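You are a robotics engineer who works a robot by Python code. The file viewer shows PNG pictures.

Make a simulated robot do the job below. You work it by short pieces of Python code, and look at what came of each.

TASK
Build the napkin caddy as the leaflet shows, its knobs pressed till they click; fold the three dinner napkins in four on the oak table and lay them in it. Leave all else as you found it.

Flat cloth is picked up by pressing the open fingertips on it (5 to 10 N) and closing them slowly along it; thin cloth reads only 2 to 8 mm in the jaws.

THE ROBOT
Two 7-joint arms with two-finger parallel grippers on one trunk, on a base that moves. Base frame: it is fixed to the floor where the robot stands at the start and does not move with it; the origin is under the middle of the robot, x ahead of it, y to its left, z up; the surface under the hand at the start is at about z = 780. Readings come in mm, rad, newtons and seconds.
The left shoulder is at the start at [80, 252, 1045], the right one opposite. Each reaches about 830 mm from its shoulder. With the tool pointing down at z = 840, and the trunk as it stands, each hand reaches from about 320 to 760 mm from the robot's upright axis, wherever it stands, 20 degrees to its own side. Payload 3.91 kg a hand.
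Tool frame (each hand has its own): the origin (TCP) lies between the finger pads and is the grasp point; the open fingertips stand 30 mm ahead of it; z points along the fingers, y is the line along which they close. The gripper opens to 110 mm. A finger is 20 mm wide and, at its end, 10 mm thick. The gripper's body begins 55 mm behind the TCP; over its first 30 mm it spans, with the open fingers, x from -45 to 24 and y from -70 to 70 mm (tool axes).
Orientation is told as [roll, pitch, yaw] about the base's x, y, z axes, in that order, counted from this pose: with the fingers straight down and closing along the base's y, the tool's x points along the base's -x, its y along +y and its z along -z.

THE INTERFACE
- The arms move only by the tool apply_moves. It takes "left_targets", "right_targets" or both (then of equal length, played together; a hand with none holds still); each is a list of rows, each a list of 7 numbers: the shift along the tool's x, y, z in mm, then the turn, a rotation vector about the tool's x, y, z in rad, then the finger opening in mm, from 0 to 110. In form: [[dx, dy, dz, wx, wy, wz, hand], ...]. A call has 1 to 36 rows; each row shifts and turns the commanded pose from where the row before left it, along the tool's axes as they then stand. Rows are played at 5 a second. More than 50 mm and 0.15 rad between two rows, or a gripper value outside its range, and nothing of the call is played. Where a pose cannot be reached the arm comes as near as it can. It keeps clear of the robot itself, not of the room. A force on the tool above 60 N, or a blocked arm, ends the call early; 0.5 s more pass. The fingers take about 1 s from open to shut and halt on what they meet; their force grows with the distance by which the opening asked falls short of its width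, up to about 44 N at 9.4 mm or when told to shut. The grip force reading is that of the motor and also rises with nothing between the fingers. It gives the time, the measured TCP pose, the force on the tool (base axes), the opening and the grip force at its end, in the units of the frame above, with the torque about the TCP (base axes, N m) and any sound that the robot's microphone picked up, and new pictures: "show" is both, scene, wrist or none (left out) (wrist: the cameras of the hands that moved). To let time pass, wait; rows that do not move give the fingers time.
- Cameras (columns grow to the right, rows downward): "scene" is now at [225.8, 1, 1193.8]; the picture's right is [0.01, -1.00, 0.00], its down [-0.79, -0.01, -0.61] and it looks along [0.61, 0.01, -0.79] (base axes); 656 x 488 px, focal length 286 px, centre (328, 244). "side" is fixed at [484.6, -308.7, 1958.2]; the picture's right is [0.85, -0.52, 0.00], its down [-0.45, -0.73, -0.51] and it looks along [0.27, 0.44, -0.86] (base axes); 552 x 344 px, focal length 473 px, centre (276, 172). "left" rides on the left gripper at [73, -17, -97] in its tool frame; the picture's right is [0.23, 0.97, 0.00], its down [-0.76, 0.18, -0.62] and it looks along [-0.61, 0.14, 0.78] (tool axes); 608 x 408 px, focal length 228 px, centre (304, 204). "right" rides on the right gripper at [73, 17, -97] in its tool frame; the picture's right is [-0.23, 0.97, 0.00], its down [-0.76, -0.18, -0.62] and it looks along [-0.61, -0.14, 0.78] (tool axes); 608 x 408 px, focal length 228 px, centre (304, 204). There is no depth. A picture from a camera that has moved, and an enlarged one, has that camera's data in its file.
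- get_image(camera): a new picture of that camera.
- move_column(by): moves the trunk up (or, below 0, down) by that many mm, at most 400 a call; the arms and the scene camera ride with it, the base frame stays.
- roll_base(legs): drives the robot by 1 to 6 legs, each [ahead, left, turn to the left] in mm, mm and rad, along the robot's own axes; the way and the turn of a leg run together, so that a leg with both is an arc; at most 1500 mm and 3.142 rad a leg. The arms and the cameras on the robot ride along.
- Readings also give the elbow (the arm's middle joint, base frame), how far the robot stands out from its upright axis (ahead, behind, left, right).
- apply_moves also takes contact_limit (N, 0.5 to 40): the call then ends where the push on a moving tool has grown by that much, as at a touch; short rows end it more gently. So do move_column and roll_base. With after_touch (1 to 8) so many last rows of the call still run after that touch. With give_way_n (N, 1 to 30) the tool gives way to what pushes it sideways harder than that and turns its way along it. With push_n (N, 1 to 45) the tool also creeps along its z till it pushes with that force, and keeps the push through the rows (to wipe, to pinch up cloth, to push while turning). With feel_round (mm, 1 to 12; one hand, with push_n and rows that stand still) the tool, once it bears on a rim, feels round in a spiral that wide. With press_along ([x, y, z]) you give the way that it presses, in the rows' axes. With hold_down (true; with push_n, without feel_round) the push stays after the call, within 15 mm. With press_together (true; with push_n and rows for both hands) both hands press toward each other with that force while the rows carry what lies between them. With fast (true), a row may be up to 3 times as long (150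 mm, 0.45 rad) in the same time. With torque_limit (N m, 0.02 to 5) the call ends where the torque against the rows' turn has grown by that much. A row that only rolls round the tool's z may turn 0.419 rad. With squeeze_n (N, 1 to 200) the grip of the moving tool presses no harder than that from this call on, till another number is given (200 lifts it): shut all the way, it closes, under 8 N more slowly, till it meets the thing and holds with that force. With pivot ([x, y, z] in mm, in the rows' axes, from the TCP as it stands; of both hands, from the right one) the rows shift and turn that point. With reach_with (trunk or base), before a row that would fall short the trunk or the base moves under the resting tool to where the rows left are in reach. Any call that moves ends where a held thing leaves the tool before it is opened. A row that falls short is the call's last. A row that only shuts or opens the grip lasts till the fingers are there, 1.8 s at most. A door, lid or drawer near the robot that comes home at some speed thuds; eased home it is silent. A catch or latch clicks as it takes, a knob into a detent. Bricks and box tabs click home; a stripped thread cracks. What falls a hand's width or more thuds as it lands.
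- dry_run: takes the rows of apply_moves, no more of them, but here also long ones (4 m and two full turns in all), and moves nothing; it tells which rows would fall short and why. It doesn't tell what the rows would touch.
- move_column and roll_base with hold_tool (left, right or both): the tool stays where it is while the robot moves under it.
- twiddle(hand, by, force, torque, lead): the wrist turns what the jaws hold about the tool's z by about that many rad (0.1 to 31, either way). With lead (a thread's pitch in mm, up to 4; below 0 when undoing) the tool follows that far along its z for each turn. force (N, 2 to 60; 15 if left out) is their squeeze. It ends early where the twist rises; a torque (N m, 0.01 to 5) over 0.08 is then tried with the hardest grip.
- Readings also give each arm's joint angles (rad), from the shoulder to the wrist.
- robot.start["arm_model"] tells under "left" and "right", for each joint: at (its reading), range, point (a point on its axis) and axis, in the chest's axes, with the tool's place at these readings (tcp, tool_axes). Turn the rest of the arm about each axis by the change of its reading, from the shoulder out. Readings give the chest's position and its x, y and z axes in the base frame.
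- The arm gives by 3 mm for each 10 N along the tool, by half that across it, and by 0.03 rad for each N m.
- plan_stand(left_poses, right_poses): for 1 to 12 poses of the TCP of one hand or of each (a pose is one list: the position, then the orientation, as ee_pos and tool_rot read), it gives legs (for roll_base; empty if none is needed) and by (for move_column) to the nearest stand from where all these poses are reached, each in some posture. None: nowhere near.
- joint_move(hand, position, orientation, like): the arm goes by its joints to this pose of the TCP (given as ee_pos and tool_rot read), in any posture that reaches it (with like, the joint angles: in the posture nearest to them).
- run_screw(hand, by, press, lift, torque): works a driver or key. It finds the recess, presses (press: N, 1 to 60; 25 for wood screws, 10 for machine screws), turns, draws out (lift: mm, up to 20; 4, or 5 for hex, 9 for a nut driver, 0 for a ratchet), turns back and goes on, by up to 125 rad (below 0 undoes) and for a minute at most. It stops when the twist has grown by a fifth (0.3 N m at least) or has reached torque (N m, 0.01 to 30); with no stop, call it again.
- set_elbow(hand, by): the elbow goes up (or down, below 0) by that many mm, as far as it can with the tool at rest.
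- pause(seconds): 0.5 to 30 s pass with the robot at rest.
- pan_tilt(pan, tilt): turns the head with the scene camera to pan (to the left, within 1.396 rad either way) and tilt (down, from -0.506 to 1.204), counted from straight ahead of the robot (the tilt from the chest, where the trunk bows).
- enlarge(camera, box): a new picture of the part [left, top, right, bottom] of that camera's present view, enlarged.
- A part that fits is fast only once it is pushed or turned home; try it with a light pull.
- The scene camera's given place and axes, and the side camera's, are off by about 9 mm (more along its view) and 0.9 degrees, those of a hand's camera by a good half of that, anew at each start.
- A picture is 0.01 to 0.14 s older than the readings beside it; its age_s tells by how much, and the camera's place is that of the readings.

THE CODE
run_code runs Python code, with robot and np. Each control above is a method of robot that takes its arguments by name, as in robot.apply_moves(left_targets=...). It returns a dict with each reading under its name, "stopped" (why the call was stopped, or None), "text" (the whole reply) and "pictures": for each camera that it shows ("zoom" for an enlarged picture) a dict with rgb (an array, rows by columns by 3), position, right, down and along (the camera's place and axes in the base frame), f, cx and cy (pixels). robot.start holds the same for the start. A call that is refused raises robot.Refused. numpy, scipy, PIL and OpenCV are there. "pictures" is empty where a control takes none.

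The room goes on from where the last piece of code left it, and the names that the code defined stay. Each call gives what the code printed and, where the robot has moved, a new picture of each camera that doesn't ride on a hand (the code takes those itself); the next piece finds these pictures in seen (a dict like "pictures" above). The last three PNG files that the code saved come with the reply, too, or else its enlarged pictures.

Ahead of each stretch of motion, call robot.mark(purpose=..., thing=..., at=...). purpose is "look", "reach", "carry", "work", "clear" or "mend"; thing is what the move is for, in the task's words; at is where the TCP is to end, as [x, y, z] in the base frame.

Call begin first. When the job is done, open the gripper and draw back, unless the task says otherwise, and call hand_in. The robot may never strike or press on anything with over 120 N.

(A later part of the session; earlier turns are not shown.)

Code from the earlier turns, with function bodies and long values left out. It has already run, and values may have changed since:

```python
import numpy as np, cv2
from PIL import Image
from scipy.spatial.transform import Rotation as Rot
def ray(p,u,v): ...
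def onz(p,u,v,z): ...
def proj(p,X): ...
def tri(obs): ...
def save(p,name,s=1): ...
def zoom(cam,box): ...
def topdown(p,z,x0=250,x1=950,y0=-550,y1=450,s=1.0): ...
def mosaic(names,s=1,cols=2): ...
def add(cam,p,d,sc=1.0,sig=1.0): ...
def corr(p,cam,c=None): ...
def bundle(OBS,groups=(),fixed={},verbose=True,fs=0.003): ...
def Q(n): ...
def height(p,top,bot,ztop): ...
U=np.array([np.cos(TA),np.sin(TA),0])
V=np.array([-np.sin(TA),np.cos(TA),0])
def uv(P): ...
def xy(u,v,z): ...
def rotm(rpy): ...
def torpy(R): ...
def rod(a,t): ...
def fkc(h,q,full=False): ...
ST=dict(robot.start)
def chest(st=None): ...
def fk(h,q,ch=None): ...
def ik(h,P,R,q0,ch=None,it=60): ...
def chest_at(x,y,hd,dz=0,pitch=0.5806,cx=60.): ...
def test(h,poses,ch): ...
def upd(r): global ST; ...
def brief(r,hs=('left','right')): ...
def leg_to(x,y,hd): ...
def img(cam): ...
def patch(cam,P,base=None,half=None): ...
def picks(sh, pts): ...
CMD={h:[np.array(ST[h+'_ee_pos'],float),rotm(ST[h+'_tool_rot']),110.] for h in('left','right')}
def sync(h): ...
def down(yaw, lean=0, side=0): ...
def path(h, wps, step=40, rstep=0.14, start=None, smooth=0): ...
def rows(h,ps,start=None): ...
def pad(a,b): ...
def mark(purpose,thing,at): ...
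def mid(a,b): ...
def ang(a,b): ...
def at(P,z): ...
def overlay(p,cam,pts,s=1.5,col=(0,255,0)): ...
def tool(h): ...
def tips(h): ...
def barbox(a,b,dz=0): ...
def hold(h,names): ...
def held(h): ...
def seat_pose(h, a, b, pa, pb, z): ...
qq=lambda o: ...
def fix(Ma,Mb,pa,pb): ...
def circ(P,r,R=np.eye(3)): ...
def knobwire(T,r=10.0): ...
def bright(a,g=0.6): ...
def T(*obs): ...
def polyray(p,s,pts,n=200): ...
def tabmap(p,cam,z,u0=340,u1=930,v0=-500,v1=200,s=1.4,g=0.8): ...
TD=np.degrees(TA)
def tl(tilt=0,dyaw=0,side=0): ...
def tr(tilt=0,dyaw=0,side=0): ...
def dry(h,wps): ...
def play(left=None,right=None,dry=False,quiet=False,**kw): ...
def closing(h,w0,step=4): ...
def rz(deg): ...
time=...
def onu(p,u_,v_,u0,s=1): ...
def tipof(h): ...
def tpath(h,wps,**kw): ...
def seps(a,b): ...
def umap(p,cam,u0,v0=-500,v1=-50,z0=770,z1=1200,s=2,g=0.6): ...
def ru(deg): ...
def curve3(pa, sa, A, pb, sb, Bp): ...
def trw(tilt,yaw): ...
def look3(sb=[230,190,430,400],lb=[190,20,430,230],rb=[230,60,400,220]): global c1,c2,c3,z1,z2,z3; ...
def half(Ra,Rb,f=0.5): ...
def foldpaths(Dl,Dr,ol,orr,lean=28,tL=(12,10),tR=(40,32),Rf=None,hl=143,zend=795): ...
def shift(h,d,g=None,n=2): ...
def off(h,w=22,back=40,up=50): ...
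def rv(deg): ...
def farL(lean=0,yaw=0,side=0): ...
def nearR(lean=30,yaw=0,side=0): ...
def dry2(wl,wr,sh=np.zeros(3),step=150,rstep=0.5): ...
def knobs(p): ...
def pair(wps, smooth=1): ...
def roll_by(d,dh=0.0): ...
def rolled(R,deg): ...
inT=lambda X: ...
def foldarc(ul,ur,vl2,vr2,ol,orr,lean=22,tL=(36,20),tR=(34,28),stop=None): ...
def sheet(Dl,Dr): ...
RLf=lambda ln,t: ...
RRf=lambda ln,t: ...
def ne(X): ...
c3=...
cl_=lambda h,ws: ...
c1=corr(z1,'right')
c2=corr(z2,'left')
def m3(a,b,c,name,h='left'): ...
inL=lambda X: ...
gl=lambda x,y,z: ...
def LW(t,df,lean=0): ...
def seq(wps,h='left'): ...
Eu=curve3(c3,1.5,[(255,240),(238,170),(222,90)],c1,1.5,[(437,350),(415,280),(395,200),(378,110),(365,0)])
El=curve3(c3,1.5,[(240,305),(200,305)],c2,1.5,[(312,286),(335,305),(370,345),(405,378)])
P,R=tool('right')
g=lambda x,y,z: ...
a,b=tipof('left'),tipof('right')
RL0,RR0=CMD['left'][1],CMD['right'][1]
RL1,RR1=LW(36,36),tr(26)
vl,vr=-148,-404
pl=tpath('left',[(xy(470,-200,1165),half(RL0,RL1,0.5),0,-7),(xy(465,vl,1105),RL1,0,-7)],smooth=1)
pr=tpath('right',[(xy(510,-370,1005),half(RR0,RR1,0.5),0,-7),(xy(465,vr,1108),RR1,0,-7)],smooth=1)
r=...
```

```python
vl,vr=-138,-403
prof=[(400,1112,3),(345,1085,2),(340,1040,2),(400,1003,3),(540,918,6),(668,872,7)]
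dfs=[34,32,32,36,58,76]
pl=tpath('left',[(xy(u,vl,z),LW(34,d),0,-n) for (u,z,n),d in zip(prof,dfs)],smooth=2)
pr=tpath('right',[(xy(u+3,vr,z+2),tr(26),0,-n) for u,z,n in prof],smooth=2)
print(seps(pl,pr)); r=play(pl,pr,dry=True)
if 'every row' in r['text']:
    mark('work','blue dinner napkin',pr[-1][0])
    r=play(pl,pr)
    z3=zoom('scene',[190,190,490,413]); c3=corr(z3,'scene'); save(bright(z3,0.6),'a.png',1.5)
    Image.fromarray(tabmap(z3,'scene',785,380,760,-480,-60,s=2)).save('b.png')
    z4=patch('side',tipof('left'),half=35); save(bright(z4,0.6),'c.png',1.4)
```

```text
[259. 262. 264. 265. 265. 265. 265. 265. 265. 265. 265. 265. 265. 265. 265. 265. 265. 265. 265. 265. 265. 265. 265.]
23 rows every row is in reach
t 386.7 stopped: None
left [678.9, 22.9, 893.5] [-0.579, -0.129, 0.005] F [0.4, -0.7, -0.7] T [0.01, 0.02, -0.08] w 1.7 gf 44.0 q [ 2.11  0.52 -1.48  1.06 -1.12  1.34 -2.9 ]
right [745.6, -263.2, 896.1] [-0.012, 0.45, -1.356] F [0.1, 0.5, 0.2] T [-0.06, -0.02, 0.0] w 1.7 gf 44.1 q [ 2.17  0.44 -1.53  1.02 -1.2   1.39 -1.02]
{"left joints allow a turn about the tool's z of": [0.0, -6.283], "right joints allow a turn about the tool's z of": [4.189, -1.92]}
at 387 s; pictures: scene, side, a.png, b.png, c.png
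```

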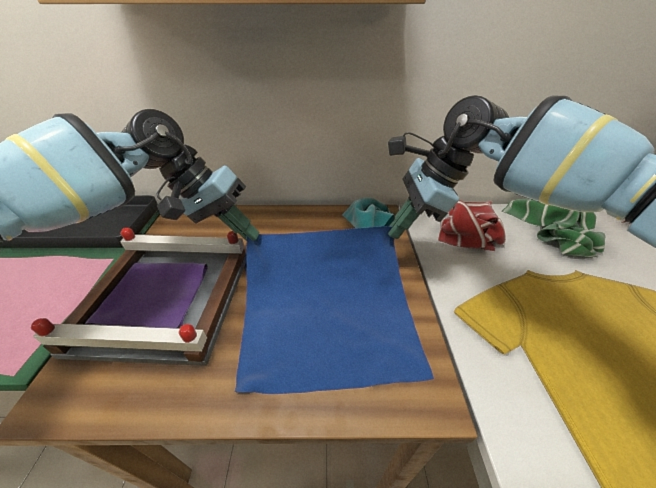

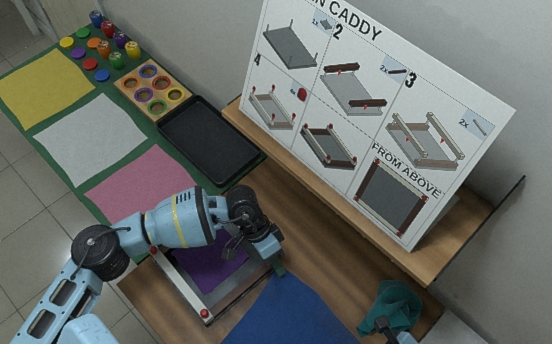

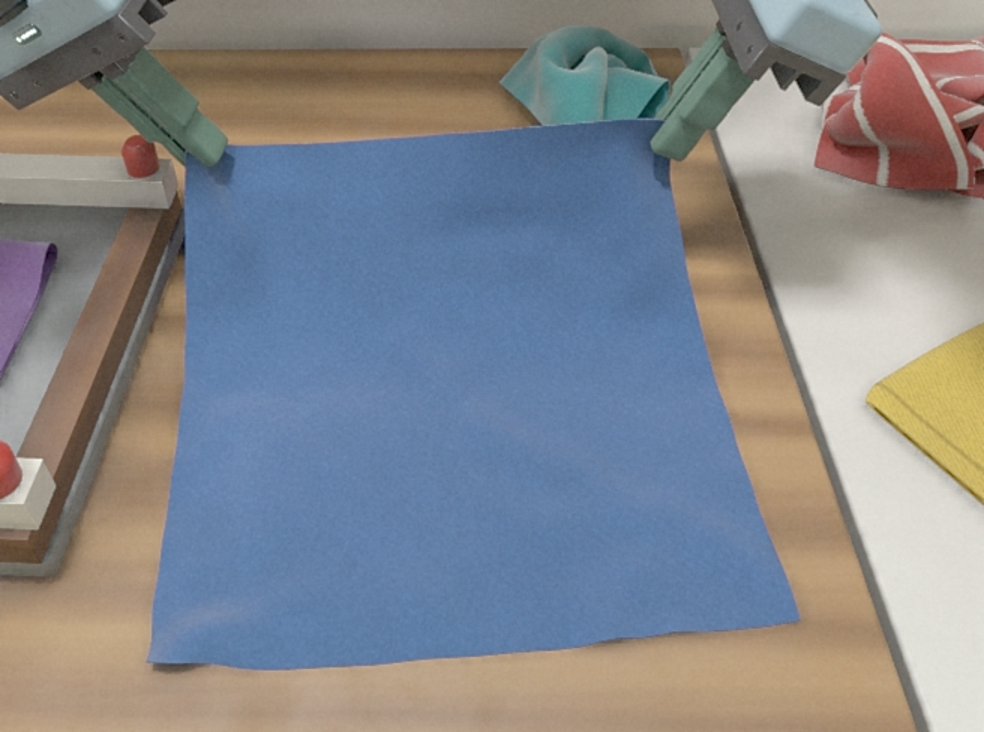

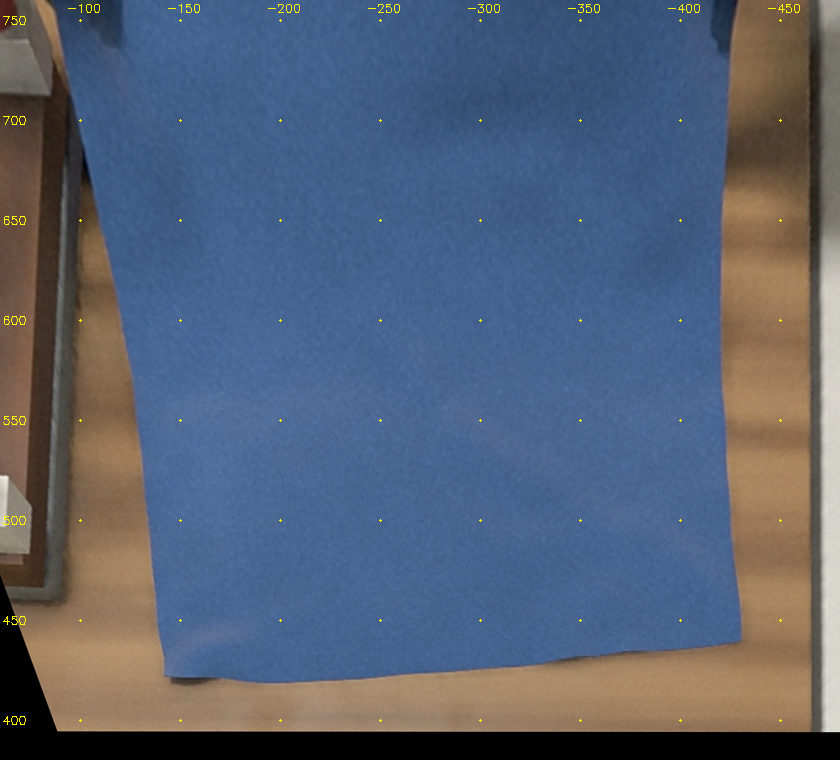

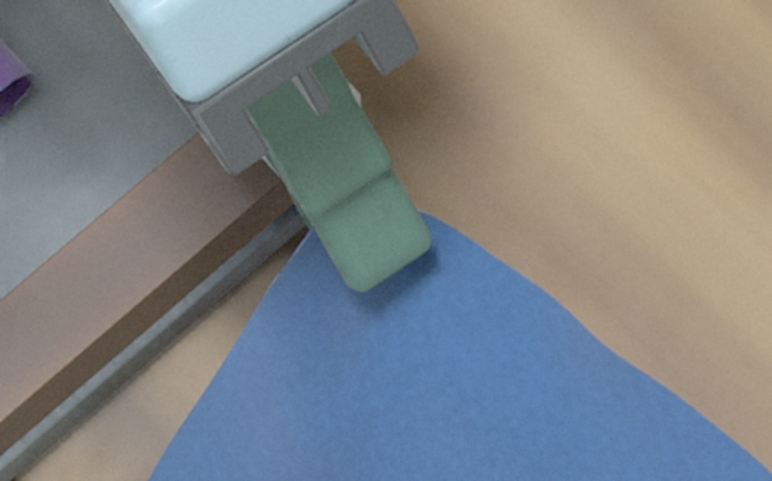

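```python
Dl=onz(c3,148/1.5,666/1.5,785); Dr=onz(c3,799/1.5,622/1.5,784); S,ysh=sheet(Dl,Dr); print(uv(Dl),uv(Dr),ysh)
print('hands',ne(tipof('left')),ne(tipof('right')))
print('left edge',[ne(onz(c3,x/1.5,y/1.5,785)) for x,y in((160,560),(177,450))],'right edge',[ne(onz(c3,x/1.5,y/1.5,785)) for x,y in((765,520),(725,410))])
eL,eR=15,279.5
RRf=lambda ln,t:rz(ysh*0.6)@ru(ln)@tr(t)
for t,ln,df in((22,16,5),(22,16,15),(22,12,15),(22,8,15),(22,8,25)):
    wl=[(S(143,eL,125),LW(30,54,4),0,-4),(S(74,eL,91),LW(26,36,ln*0.6),0,-3),(S(34,eL,52),LW(24,df+10,ln*0.9),0,-3),(S(9,eL,20),LW(t,df,ln),0,-3)]
    wr=[(S(143,eR,113),RRf(4,26),0,-4),(S(81,eR,82),RRf(12,26),0,-3),(S(46,eR,46),RRf(20,26),0,-3),(S(22,eR,18),RRf(24,26),0,-3)]
    pl,pr=tpath('left',wl),tpath('right',wr); print(t,ln,df,end=' ')
    r=play(pl,pr,dry=True)
    if 'every row' in r['text']: break
print(seps(pl,pr))
```

```text
[ 420.447 -142.92   785.   ] [ 439.396 -429.803  784.   ] 3.7789444205367797
hands [247.3  11.4] [232.9 276. ]
left edge [array([47.9, -2.9]), array([107.5,  -4.2])] right edge [array([ 48.8, 287.6]), array([112.8, 286.5])]
22 16 5 13 rows left hand would fall short: row 9, 10 (row 9: joint 7 at its end (1 is at the shoulder); short by 13.0 mm and 0.105 rad; another posture of the arm reaches the last pose; with reach_with the robot looks for a place from which the rows are in reach)
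22 16 15 13 rows every row is in reach
[265. 265. 265. 265. 265. 265. 265. 265. 265. 265. 265. 265. 265.]
at 387 s; pictures: scene, side
```

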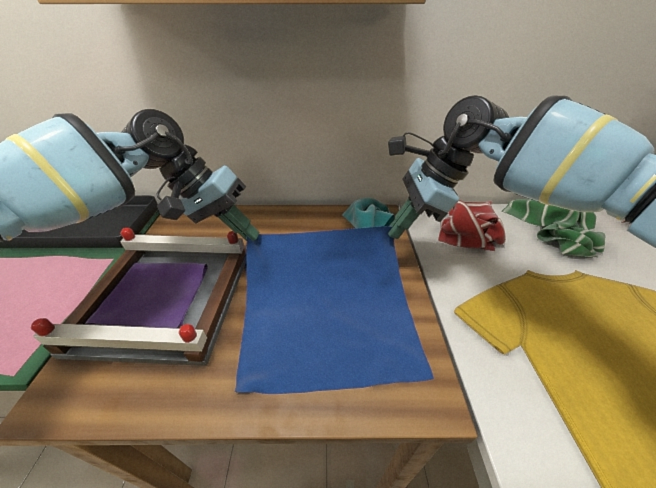

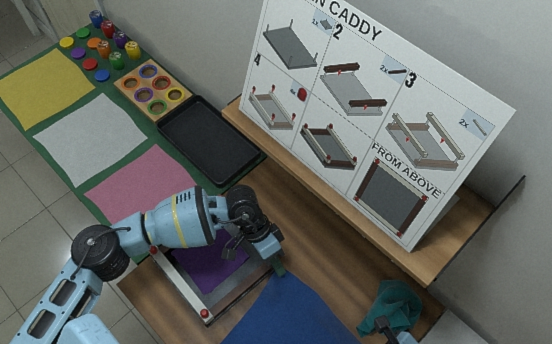

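```python
pl,pr=tpath('left',wl,smooth=0),tpath('right',wr,smooth=0)
mark('work','blue dinner napkin',pr[-1][0]); r=play(pl[:-3],pr[:-3])
z3=zoom('scene',[200,250,470,451]); c3=corr(z3,'scene'); save(bright(z3,0.6),'a.png',1.5)
z2=img('left'); save(bright(z2,0.7),'b.png',1.5); z1=zoom('right',[110,0,490,255]); save(bright(z1,0.7),'c.png',1.3)
```

```text
t 389.3 stopped: None
left [469.1, -45.2, 859.2] [0.064, -0.476, -0.993] F [0.6, -0.8, -0.9] T [-0.03, 0.06, 0.0] w 1.7 gf 44.0 q [ 2.12  0.93 -1.6   2.28 -1.77  1.08 -2.95]
right [558.7, -322.4, 851.6] [0.368, 0.424, -1.157] F [0.1, 0.2, 0.2] T [-0.03, 0.06, 0.0] w 1.7 gf 43.9 q [ 2.11  1.02 -1.64  2.22 -1.78  0.96 -0.44]
{"left joints allow a turn about the tool's z of": [0.0, -5.934], "right joints allow a turn about the tool's z of": [3.491, -2.618]}
at 389 s; pictures: scene, side, a.png, b.png, c.png
```

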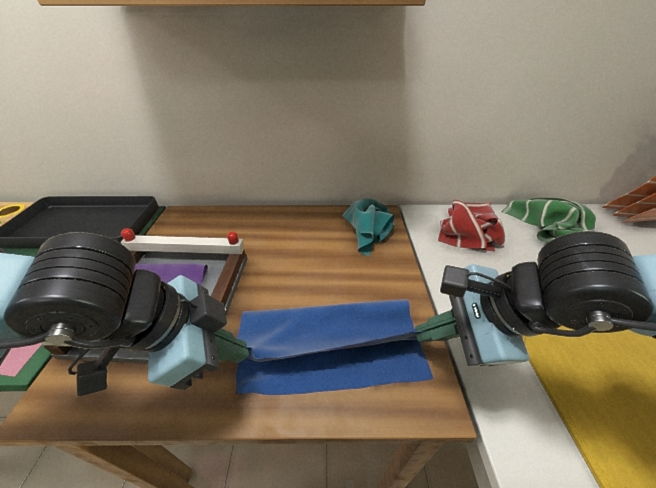

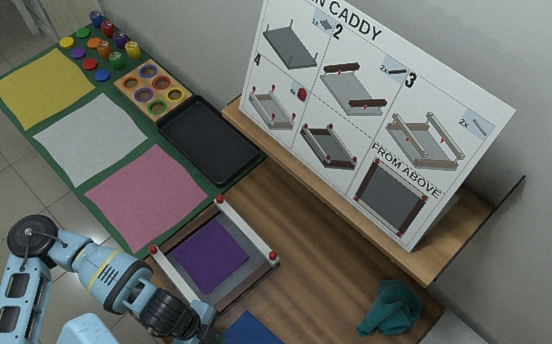

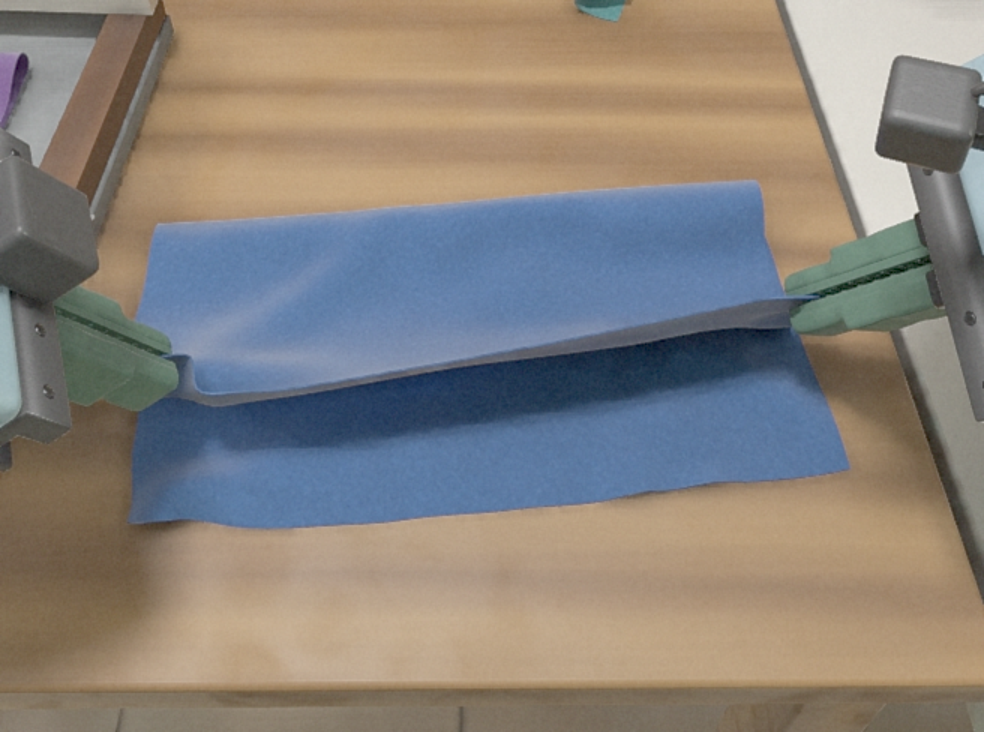

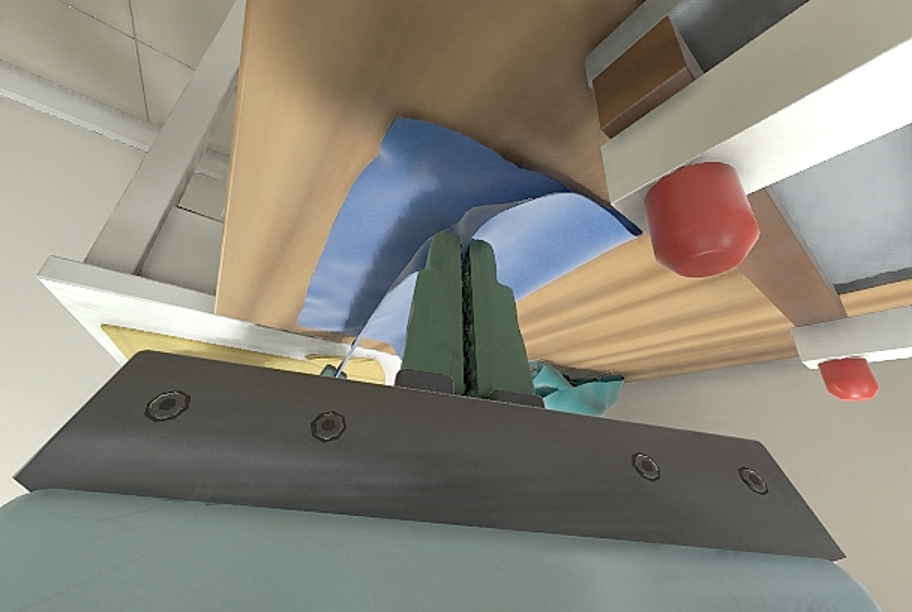

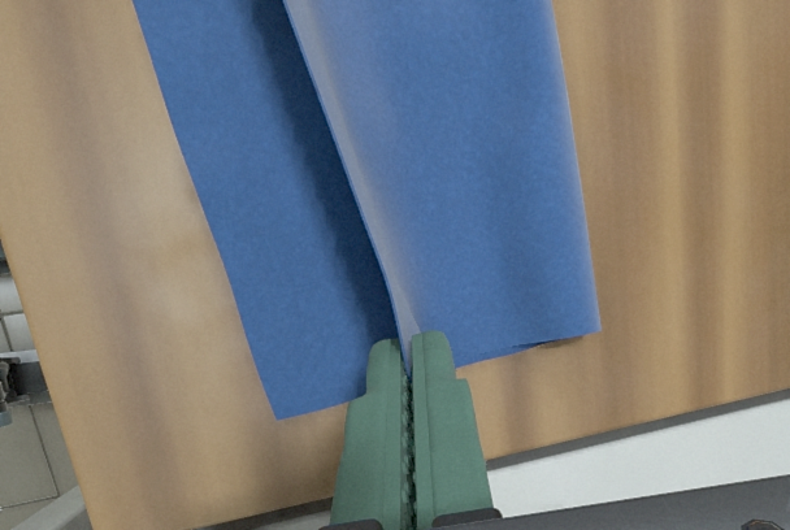

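```python
Dl=onz(c3,129/1.5,524/1.5,786); Dr=onz(c3,849/1.5,469/1.5,784); S,ysh=sheet(Dl,Dr); print(uv(Dl),uv(Dr),ysh)
print('crease',[ne(onz(c3,x/1.5,y/1.5,792)) for x,y in((157,225),(300,215),(450,200),(600,189),(757,181))])
print('near edge',[ne(onz(c3,x/1.5,y/1.5,784)) for x,y in((270,528),(450,515),(600,500),(750,483))])
print('hands',ne(tipof('left')),ne(tipof('right')))
```

```text
[ 419.422 -143.406  786.   ] [ 441.183 -430.04   784.   ] 4.341434476043479
crease [array([136.5,  -8.1]), array([137.1,  60.7]), array([140.4, 134.3]), array([141.4, 209.4]), array([140.3, 289.1])]
near edge [array([-4.9, 54.5]), array([ -5.4, 124.7]), array([ -4.3, 184.5]), array([ -2.4, 245.8])]
hands [34.9 14.9] [ 44.3 279.5]
at 389 s; pictures: none, as the robot has not moved
```

```python
pl=tpath('left',[(S(7,14.5,20),LW(22,15,16),0,-3)]); pr=tpath('right',[(S(21,279.5,18),RRf(24,26),0,-3)])
Pl,Rl_,_=pl[-1]; Pq,Rq,_=pr[-1]
ol=path('left',[(Pl+[0,0,2],None,20,-2),(Pl+[0,0,32]+V*10-U*2,None,20,-2),(Pl+[0,0,75]+U*20+V*18,LW(16,36,8),20,-3)],start=pl[-1])
orr=path('right',[(Pq+[0,0,2],None,20,-2),(Pq+[0,0,2]-36*Rq[:,2],None,20,-2),(Pq+[0,0,45]-42*Rq[:,2]+U*10,None,20,-3)],start=pr[-1])
r=play(pl+ol,pr+orr,dry=True)
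if 'every row' in r['text']:
    mark('work','blue dinner napkin',pr[-1][0]); r=play(pl,pr)
    mark('clear','blue dinner napkin',orr[-1][0]); r=play(ol,orr)
    z3=zoom('scene',[200,250,470,451]); c3=corr(z3,'scene'); save(bright(z3,0.6),'a.png',1.5)
    Image.fromarray(tabmap(z3,'scene',787,370,640,-470,-80,s=2.5)).save('b.png')
```

```text
11 rows every row is in reach
t 390.5 stopped: None
left [441.1, -54.2, 827.3] [0.187, -0.428, -1.192] F [0.8, -1.0, 0.2] T [-0.01, 0.07, -0.01] w 1.7 gf 44.0 q [ 2.06  0.92 -1.67  2.38 -1.96  1.09 -2.98]
right [534.3, -328.2, 822.9] [0.445, 0.409, -1.12] F [-0.2, 0.2, 0.5] T [-0.04, 0.04, -0.01] w 1.7 gf 44.1 q [ 2.02  1.06 -1.68  2.34 -2.02  0.91 -0.33]
{"left joints allow a turn about the tool's z of": [0.0, -6.283], "right joints allow a turn about the tool's z of": [3.491, -3.142]}
t 392.7 stopped: None
left [457.1, -32.2, 903.0] [-0.056, -0.3, -0.742] F [0.5, -0.5, -0.7] T [0.02, 0.05, -0.04] w 19.7 gf 0.1 q [ 2.27  0.89 -1.57  2.23 -1.52  1.3  -2.75]
right [534.7, -347.8, 902.7] [0.445, 0.408, -1.119] F [-0.3, 0.3, 0.5] T [-0.06, -0.02, -0.02] w 19.7 gf 0.2 q [ 2.21  1.15 -1.58  2.37 -1.72  1.02 -0.43]
{"left joints allow a turn about the tool's z of": [0.175, -5.76], "right joints allow a turn about the tool's z of": [3.316, -2.443]}
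at 393 s; pictures: scene, side, a.png, b.png
```

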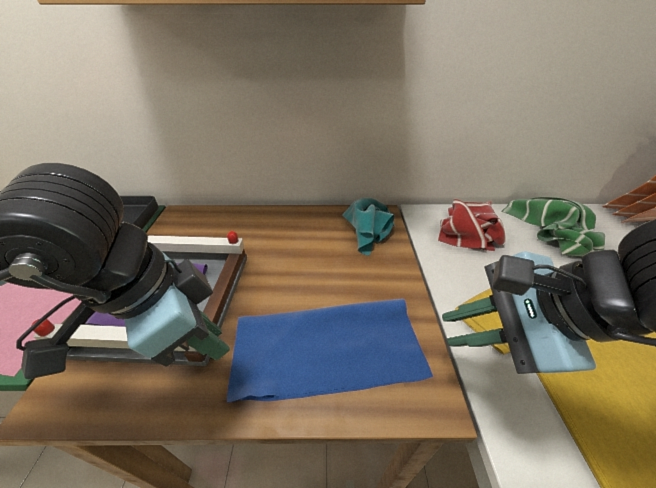

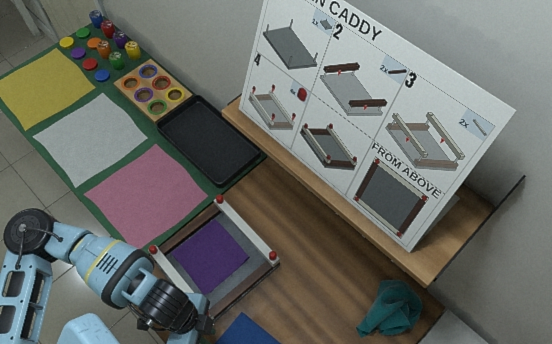

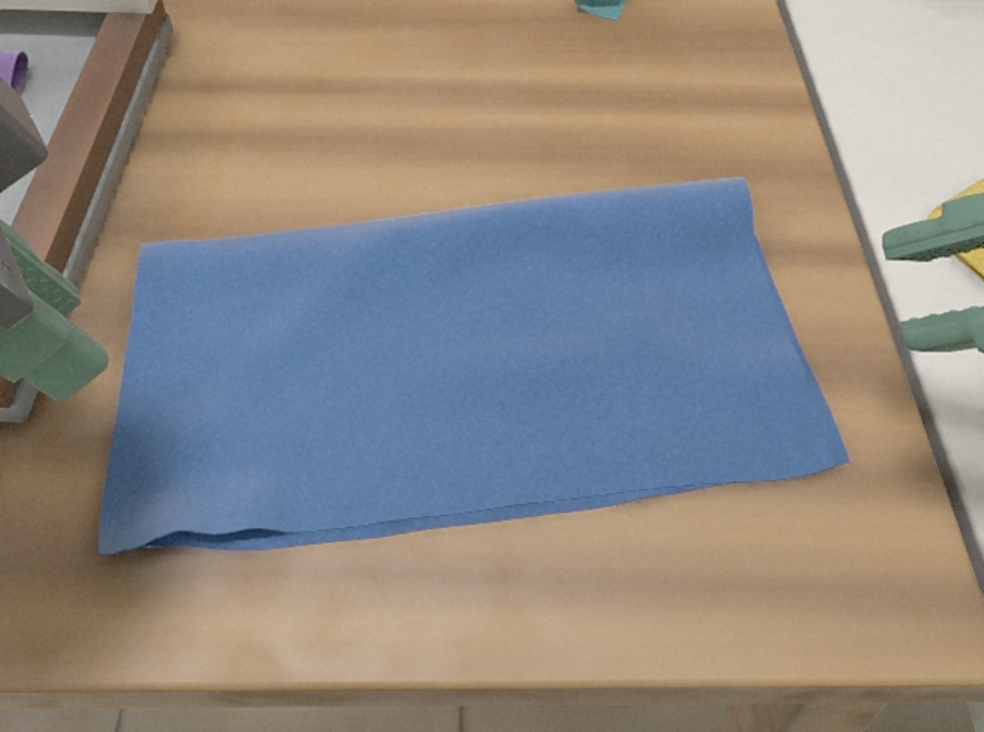

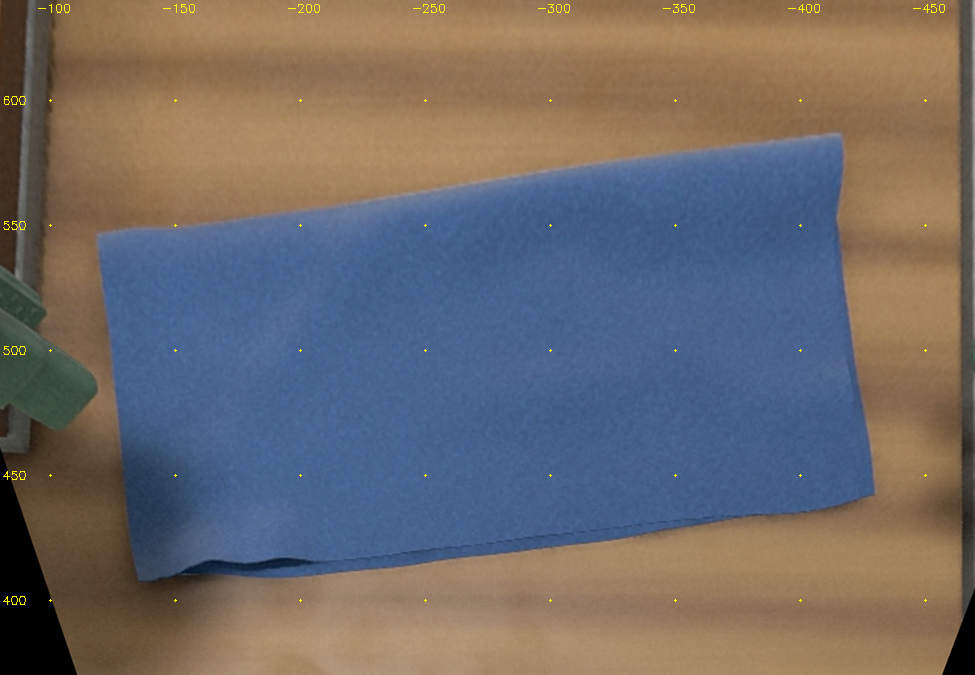

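```python
Nl=onz(c3,99/1.5,553/1.5,788); Nr=onz(c3,850/1.5,462/1.5,786); Cl=onz(c3,140/1.5,244/1.5,790); Cr=onz(c3,745/1.5,179/1.5,794)
print([uv(x).round(1) for x in(Nl,Nr,Cl,Cr)])
Mn=(Nl+Nr)/2; Mc=(Cl+Cr)/2; dm=Mc-Mn; dm[2]=0; dm/=np.linalg.norm(dm); eN=Nr-Nl+Cr-Cl; eN[2]=0; eN/=np.linalg.norm(eN)
yw=np.degrees(np.arctan2(dm@V,dm@U)); print(yw,np.degrees(np.arctan2(eN@U,-eN@V)))
Mn=Mn+dm*((onz(c3,480/1.5,523/1.5,784)-Mn)@dm); Mc=Mc+dm*((onz(c3,450/1.5,210/1.5,791)-Mc)@dm); print(uv(Mn),uv(Mc))
GL=Mc-dm*15; GR=Mn+dm*22
def nearC(lean,yaw,side=0): return rz(yaw)@rv(side)@ru(lean)@down(TD)
def two(wl,wr,step=200,rstep=0.7):
    a=[];b=[]; sl=[tipof('left'),CMD['left'][1]]; sr=[tipof('right'),CMD['right'][1]]
    for (Pl,Rl),(Pq,Rq) in zip(wl,wr):
        n=max(1,*[int(np.ceil(x)) for x in(np.linalg.norm(Pl-sl[0])/step,np.linalg.norm(Pq-sr[0])/step,Rot.from_matrix(sl[1].T@Rl).magnitude()/rstep,Rot.from_matrix(sr[1].T@Rq).magnitude()/rstep)])
        for k in range(1,n+1):
            f=k/n; R1=half(sl[1],Rl,f); R2=half(sr[1],Rq,f)
            a.append([sl[0]+(Pl-sl[0])*f-30*R1[:,2],R1,36]); b.append([sr[0]+(Pq-sr[0])*f-30*R2[:,2],R2,36])
        sl=[Pl,Rl]; sr=[Pq,Rq]
    return len(a),robot.dry_run(left_targets=rows('left',a),right_targets=rows('right',b))['text'][:300]
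for lf,ln in((0,0),(-4,2),(-8,2),(-8,6),(-12,4),(-16,4),(-20,4)):
    wl=[(xy(540,-190,900),tl(5)),(at(GL,880)+U*20,farL(lf,yw)),(at(GL,785),farL(lf,yw))]
    wr=[(xy(460,-450,880),tr(15,30)),(at(GR,860)-V*100,nearC(ln,yw)),(at(GR,785),nearC(ln,yw))]
    print(lf,ln,two(wl,wr))
```

```text
[array([ 407.9, -135.7,  788. ]), array([ 442.7, -430.1,  786. ]), array([ 544.7, -119.1,  790. ]), array([ 580.1, -414.2,  794. ])]
6.734524276395272 6.792890530842259
[ 420.536 -283.43   787.   ] [ 563.571 -266.54   792.   ]
0 0 (8, 'every row is in reach')
-4 2 (8, 'every row is in reach')
-8 2 (8, 'every row is in reach')
-8 6 (8, 'every row is in reach')
-12 4 (8, 'every row is in reach')
-16 4 (8, 'every row is in reach')
-20 4 (8, 'every row is in reach')
at 393 s; pictures: scene, side
```

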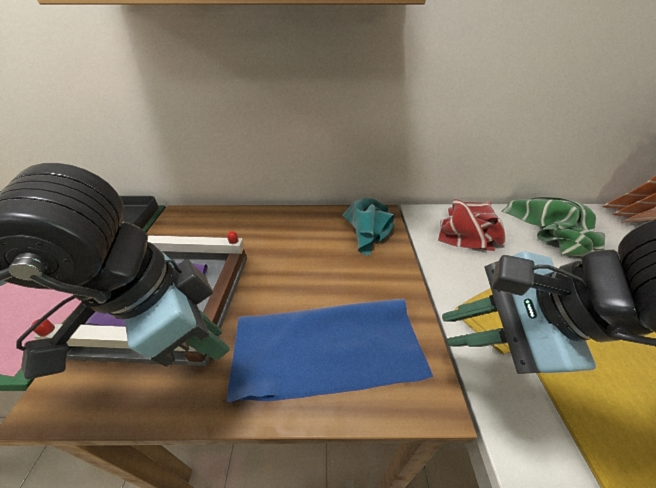

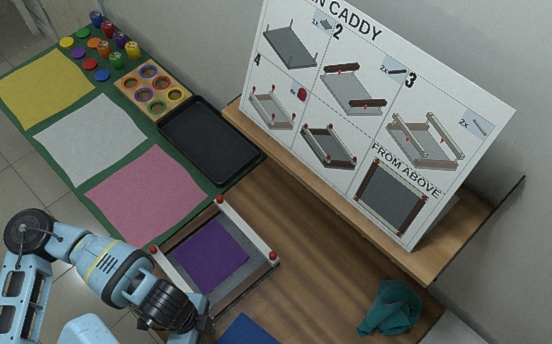

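```python
for d in(60,30,0):
    G2=GL-dm*d
    wl=[(xy(540,-190,900),tl(5)),(at(GL,880)+U*20,farL(0,yw)),(at(GL,785),farL(0,yw))]
    wr=[(xy(460,-450,880),tr(15,30)),(at(G2,860)-V*100,nearC(0,yw)),(at(G2,785),nearC(0,yw))]
    print(d,two(wl,wr))
am=robot.start['arm_model']['left']; print(am if len(str(am))<2500 else str(am)[:2500])
print(ST['left_elbow'],ST['right_elbow'],ST['chest position'],ST['chest axes'])
```

```text
60 (8, 'left hand would fall short: row 8 (row 8: the arm would meet the other arm; short by 23.0 mm and 0.0 rad; another posture of the arm reaches the last pose; with reach_with the robot looks for a place from which the rows are in reach)\nright hand would fall short: row 8 (row 8: the arm would meet the ')
30 (8, 'left hand would fall short: row 8 (row 8: the arm would meet the other arm; short by 55.0 mm and 0.0 rad; another posture of the arm reaches the last pose; with reach_with the robot looks for a place from which the rows are in reach)\nright hand would fall short: row 8 (row 8: the arm would meet the ')
0 (8, 'left hand would fall short: row 8 (row 8: the arm would meet the other arm; short by 43.0 mm and 0.0 rad; another posture of the arm reaches the last pose; with reach_with the robot looks for a place from which the rows are in reach)\nright hand would fall short: row 8 (row 8: the arm would meet the ')
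{'at': [2.13209, 0.83654, -1.10985, 2.09946, -1.35333, 1.95233, -1.84185], 'range': [[-1.15192, 2.96706], [-0.40143, 2.56563], [-2.56563, 2.56563], [0.03491, 2.51327], [-2.86234, 2.86234], [-2.00713, 2.00713], [-3.00197, 3.00197]], 'point': [[20.0, 182.0, 0.0], [20.0, 252.0, 0.0], [76.6, 326.1, 35.6], [218.6, 481.1, 140.6], [237.7, 403.5, 205.2], [236.8, 217.0, 299.4], [267.4, 216.7, 253.7]], 'axis': [[0.0, -1.0, 0.0], [-0.5322, 0.0, 0.8466], [-0.5672, -0.7424, -0.3566], [0.7562, -0.298, -0.5825], [0.0044, 0.8926, -0.4509], [0.802, 0.2662, 0.5348], [-0.556, 0.0055, 0.8311]], 'slides': [False, False, False, False, False, False, False], 'tcp': [342.5, 216.0, 141.5], 'tool_axes': [[-0.8312, 0.0016, -0.556], [0.0043, 1.0, -0.0037], [0.556, -0.0055, -0.8311]]}
[264.8, 279.0, 1073.2] [422.1, -746.1, 1055.1] [128.0, -254.5, 1057.0] [[0.8169, 0.1811, -0.5476], [-0.2164, 0.9763, 0.0], [0.5346, 0.1185, 0.8367]]
at 393 s; pictures: scene, side
```

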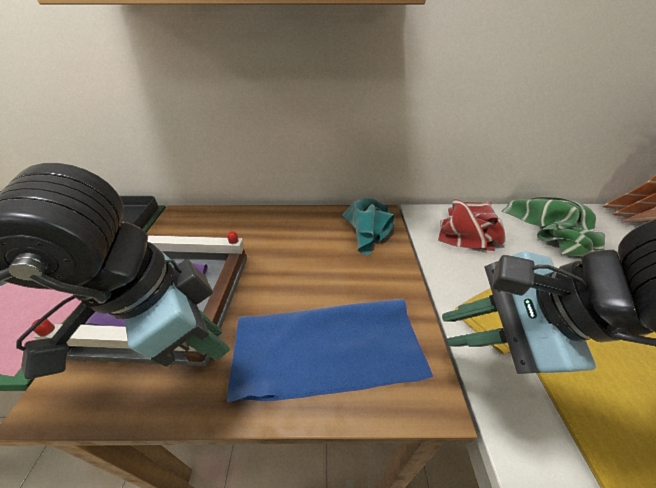

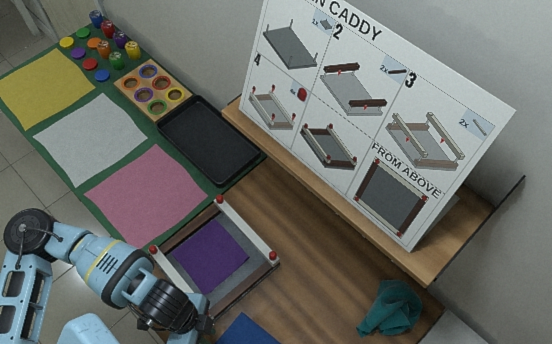

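```python
LF,LN=-6,2
RLs,RRs=farL(LF,yw),nearC(LN,yw)
# whole sequence, dry
def pp(M,dy,sd):
    m=(GL+GR)/2; Rz=rz(dy); f=lambda G:M+Rz@(at(G,0)-at(m,0))
    return (f(GL),Rz@rv(sd)@RLs),(f(GR),Rz@rv(sd)@RRs)
wl=[(xy(520,-190,900),tl(5)),(at(GL,880)+U*20,RLs),(at(GL,785),RLs)]; wr=[(xy(460,-450,880),tr(15,30)),(at(GR,860)-V*100,RRs),(at(GR,785),RRs)]
dy=-3-yw
for M,d,s in((xy(530,-285,940),dy*0.4,0),(xy(570,-310,936),dy,0),(xy(570,-280,895),dy,0),(xy(570,-172,801),dy,-8),(xy(570,-172,870),dy,-8)):
    a,b=pp(M,d,s); wl.append(a); wr.append(b)
print(two(wl,wr))
RL0,RR0=CMD['left'][1],CMD['right'][1]
pl=tpath('left',[(xy(500,-180,900),tl(4,-40),40,-7),(at(GL,875)+U*10+V*30,farL(LF,yw-35),40,-7),(at(GL,822),RLs,40,-4)],rstep=0.3,smooth=1)
pr=tpath('right',[(xy(462,-440,880),half(RR0,RRs,0.4),40,-7),(at(GR,860)-V*70,half(RR0,RRs,0.85),40,-7),(at(GR,822),RRs,40,-4)],rstep=0.3,smooth=1)
print(len(pl),len(pr),max(np.linalg.norm(x[3:6]) for x in rows('left',pl)))
r=play(pl,pr,dry=True)
```

```text
(13, 'left hand would fall short: row 10 (row 10: the arm would meet the other arm; short by 18.0 mm and 0.035 rad; another posture of the arm reaches the last pose; with reach_with the robot looks for a place from which the rows are in reach)\nright hand would fall short: row 10 (row 10: the arm would mee')
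18 18 0.2658011085928728
18 rows every row is in reach
at 393 s; pictures: scene, side
```

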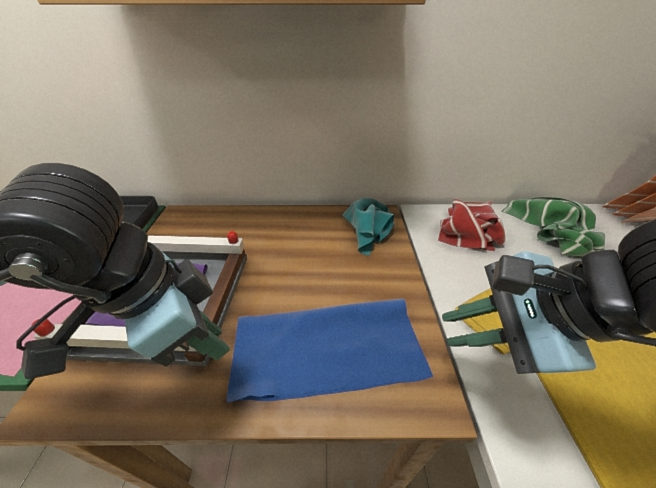

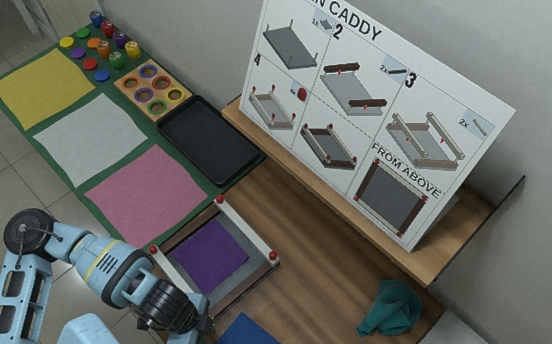

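```python
def pp(M,dy,sd,ex=0):
    m=(GL+GR)/2; Rz=rz(dy); f=lambda G:M+Rz@(at(G,0)-at(m,0))
    return (f(GL),Rz@rv(sd)@RLs),(f(GR),Rz@rv(sd)@nearC(LN+ex,yw))
for ex in(8,12,16):
    wl=[(xy(520,-190,900),tl(5)),(at(GL,880)+U*20,RLs),(at(GL,785),RLs)]; wr=[(xy(460,-450,880),tr(15,30)),(at(GR,860)-V*100,RRs),(at(GR,785),RRs)]
    for M,d,s in((xy(530,-285,940),dy*0.4,0),(xy(570,-310,936),dy,0),(xy(570,-280,895),dy,0),(xy(570,-172,801),dy,-8),(xy(570,-172,870),dy,-8)):
        a,b=pp(M,d,s,ex); wl.append(a); wr.append(b)
    res=two(wl,wr); print(ex,res)
    if 'every row' in res[1]: break
if 'every row' in res[1]:
    mark('reach','middle of the blue dinner napkin',pl[-1][0]); r=play(pl,pr,fast=True)
    z2=img('left'); z1=img('right'); c2,c1=corr(z2,'left'),corr(z1,'right')
    outl=[np.array([Nl,Nr,Cr,Cl,Nl]),np.array([Mn,Mc])]
    cv2.imwrite('b.png',bright(overlay(z2,'left',outl+[t-np.array([0,0,36]) for t in tips('left')],s=2),0.7)[...,::-1])
    cv2.imwrite('c.png',bright(overlay(z1,'right',outl+[t-np.array([0,0,36]) for t in tips('right')],s=2),0.7)[...,::-1])
```

```text
8 (13, "left hand would fall short: row 10 (row 10: the arm would meet the robot's body; short by 15.0 mm and 0.035 rad; another posture of the arm reaches the last pose; with reach_with the robot looks for a place from which the rows are in reach)")
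12 (13, "left hand would fall short: row 10 (row 10: the arm would meet the robot's body; short by 15.0 mm and 0.035 rad; another posture of the arm reaches the last pose; with reach_with the robot looks for a place from which the rows are in reach)")
16 (13, "left hand would fall short: row 10 (row 10: the arm would meet the robot's body; short by 15.0 mm and 0.035 rad; another posture of the arm reaches the last pose; with reach_with the robot looks for a place from which the rows are in reach)")
at 393 s; pictures: scene, side
```

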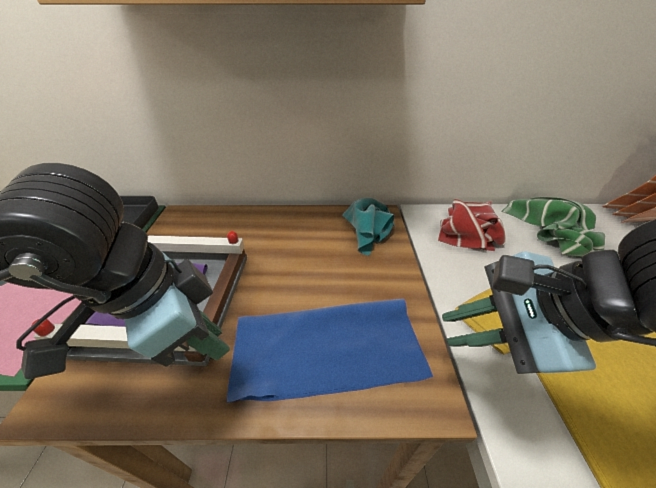

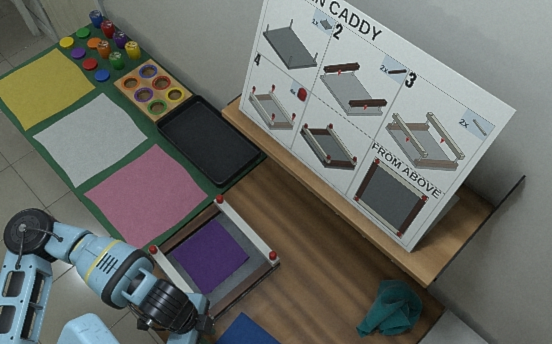

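```python
mark('reach','middle of the blue dinner napkin',pl[-1][0]); r=play(pl,pr,fast=True)
z2=img('left'); z1=img('right'); c2,c1=corr(z2,'left'),corr(z1,'right')
outl=[np.array([Nl,Nr,Cr,Cl,Nl]),np.array([Mn,Mc])]
cv2.imwrite('b.png',bright(overlay(z2,'left',outl+[t-np.array([0,0,36]) for t in tips('left')],s=2),0.7)[...,::-1])
cv2.imwrite('c.png',bright(overlay(z1,'right',outl+[t-np.array([0,0,36]) for t in tips('right')],s=2),0.7)[...,::-1])
```

```text
t 396.8 stopped: None
left [596.9, -144.7, 848.2] [-0.005, -0.112, -2.805] F [0.2, -0.3, 0.1] T [0.04, 0.03, -0.01] w 39.8 gf 0.0 q [ 2.37  0.12 -1.93  1.31 -1.16  1.36  1.21]
right [491.8, -181.0, 848.2] [-0.002, -0.022, 0.332] F [0.4, 0.1, 0.6] T [-0.01, 0.04, 0.02] w 39.8 gf 0.1 q [ 2.27  0.27 -1.72  1.88 -1.52  1.43 -1.66]
{"left joints allow a turn about the tool's z of": [4.189, -2.094], "right joints allow a turn about the tool's z of": [4.712, -1.222]}
at 397 s; pictures: scene, side, b.png, c.png
```

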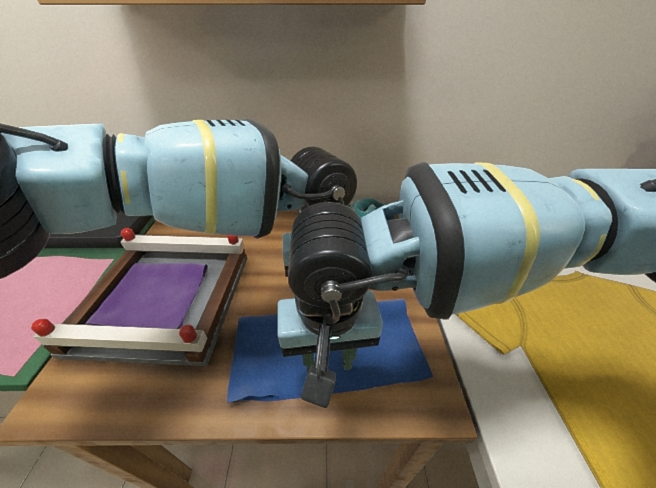

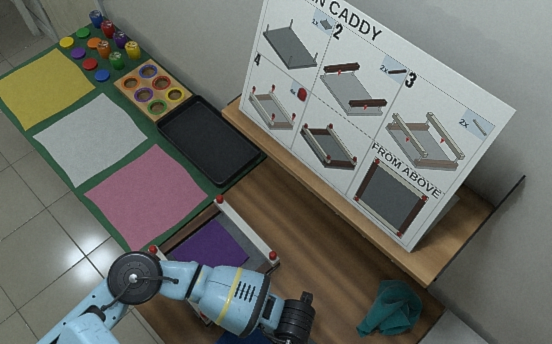

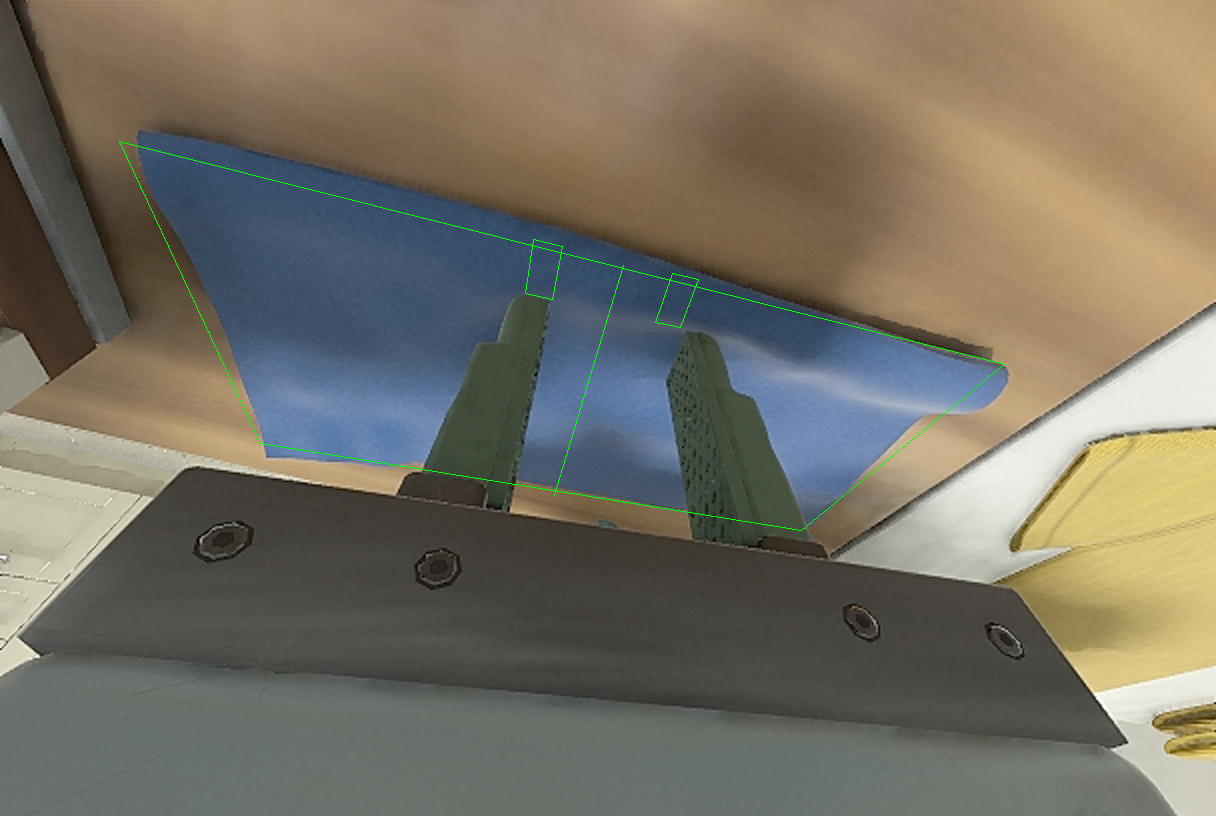

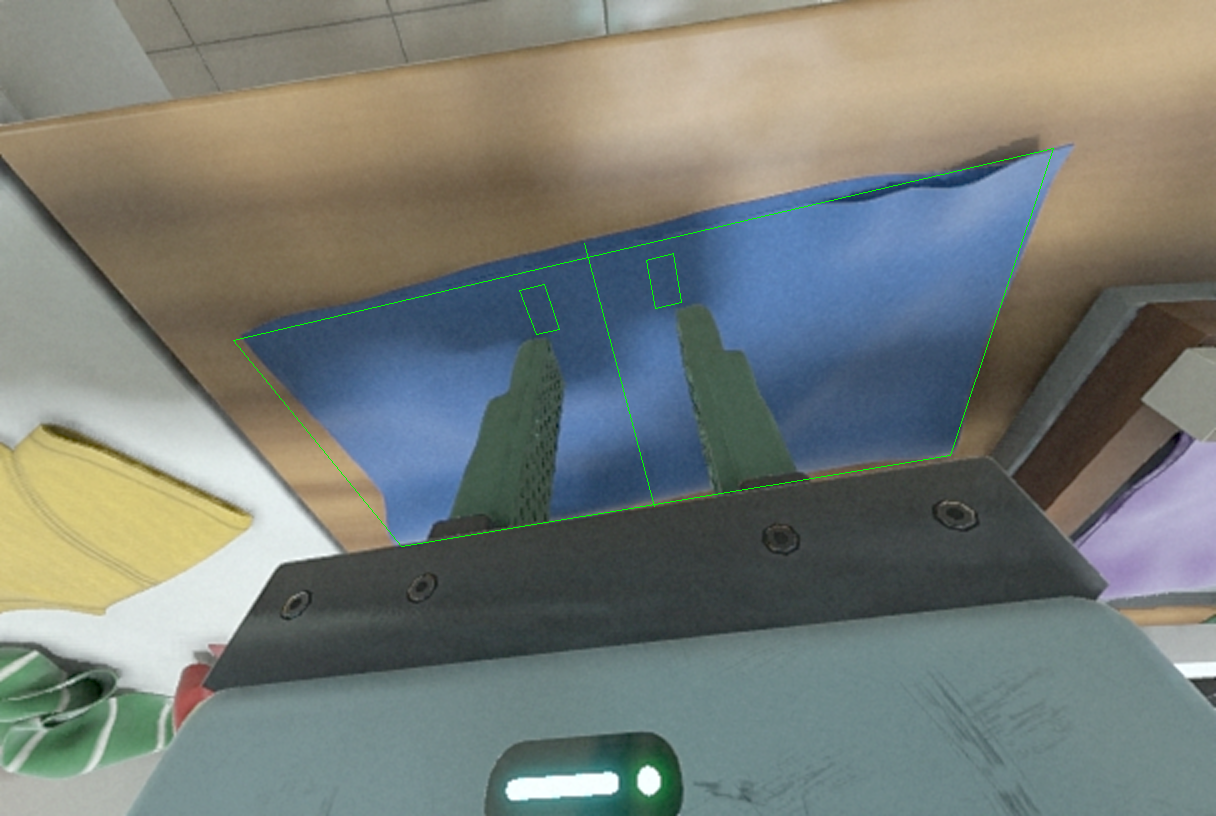

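```python
GL2=GL+eN*2+dm*1; GR2=GR-dm*1
pl=tpath('left',[(at(GL2,796),None,40,-2),(at(GL2,781),None,40,-4)]); pr=tpath('right',[(at(GR2,794),None,40,-2),(at(GR2,779),None,40,-4)])
r=play(pl,pr,contact_limit=4)
print(uv(tipof('left')),uv(tipof('right')))
zb1=img('right'); zb2=img('left')
mark('work','blue dinner napkin',CMD['left'][0])
ws=(40,40,40,33,26,19,12,0,0)
r=play(cl_('left',ws),cl_('right',ws),push_n=8)
z2=img('left'); z1=img('right'); save(np.vstack([bright(zb2,0.7)[30:300],bright(z2,0.7)[30:300]]),'b.png',1.8); save(np.vstack([bright(zb1,0.7)[30:300],bright(z1,0.7)[30:300]]),'c.png',1.8)
z3=zoom('scene',[200,270,470,440]); save(bright(z3,0.6),'a.png',1.5)
```

```text
t 399.2 stopped: stopped in row 6 (right hand): the force on the tool changed by as much as was asked; the commanded pose now lies on the row's line, as far along as the tool got
left [597.8, -146.3, 814.6] [-0.004, -0.112, -2.808] F [-0.1, 0.1, 0.1] T [-0.03, -0.02, 0.0] w 39.8 gf 0.1 q [ 2.31  0.1  -1.96  1.3  -1.2   1.31  1.2 ]
right [490.9, -181.2, 814.0] [0.0, -0.023, 0.339] F [0.4, 0.1, 0.9] T [-0.01, 0.04, -0.01] w 39.8 gf 0.0 q [ 2.21  0.26 -1.76  1.87 -1.59  1.39 -1.66]
{"left joints allow a turn about the tool's z of": [4.189, -2.094], "right joints allow a turn about the tool's z of": [4.712, -1.222], 'stopped in row 6 (right hand)': "the force on the tool changed by as much as was asked; the commanded pose now lies on the row's line, as far along as the tool got"}
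[ 550.503 -269.211  784.764] [ 442.806 -280.339  784.018]
t 401.7 stopped: None
left [597.6, -147.1, 814.1] [0.002, -0.105, -2.81] F [-0.3, -0.9, 7.0] T [-0.04, -0.06, -0.02] w 1.7 gf 44.3 q [ 2.31  0.11 -1.95  1.3  -1.21  1.3   1.21]
right [490.1, -181.0, 813.7] [-0.002, -0.03, 0.338] F [0.9, 0.9, 8.3] T [0.0, 0.06, -0.02] w 2.0 gf 44.8 q [ 2.21  0.26 -1.76  1.87 -1.6   1.39 -1.65]
{'left_mean force': [-0.24, -0.29, 7.36], 'right_mean force': [0.49, 0.42, 7.47], "left joints allow a turn about the tool's z of": [4.189, -2.094], "right joints allow a turn about the tool's z of": [4.712, -1.222]}
at 402 s; pictures: scene, side, b.png, c.png, a.png
```

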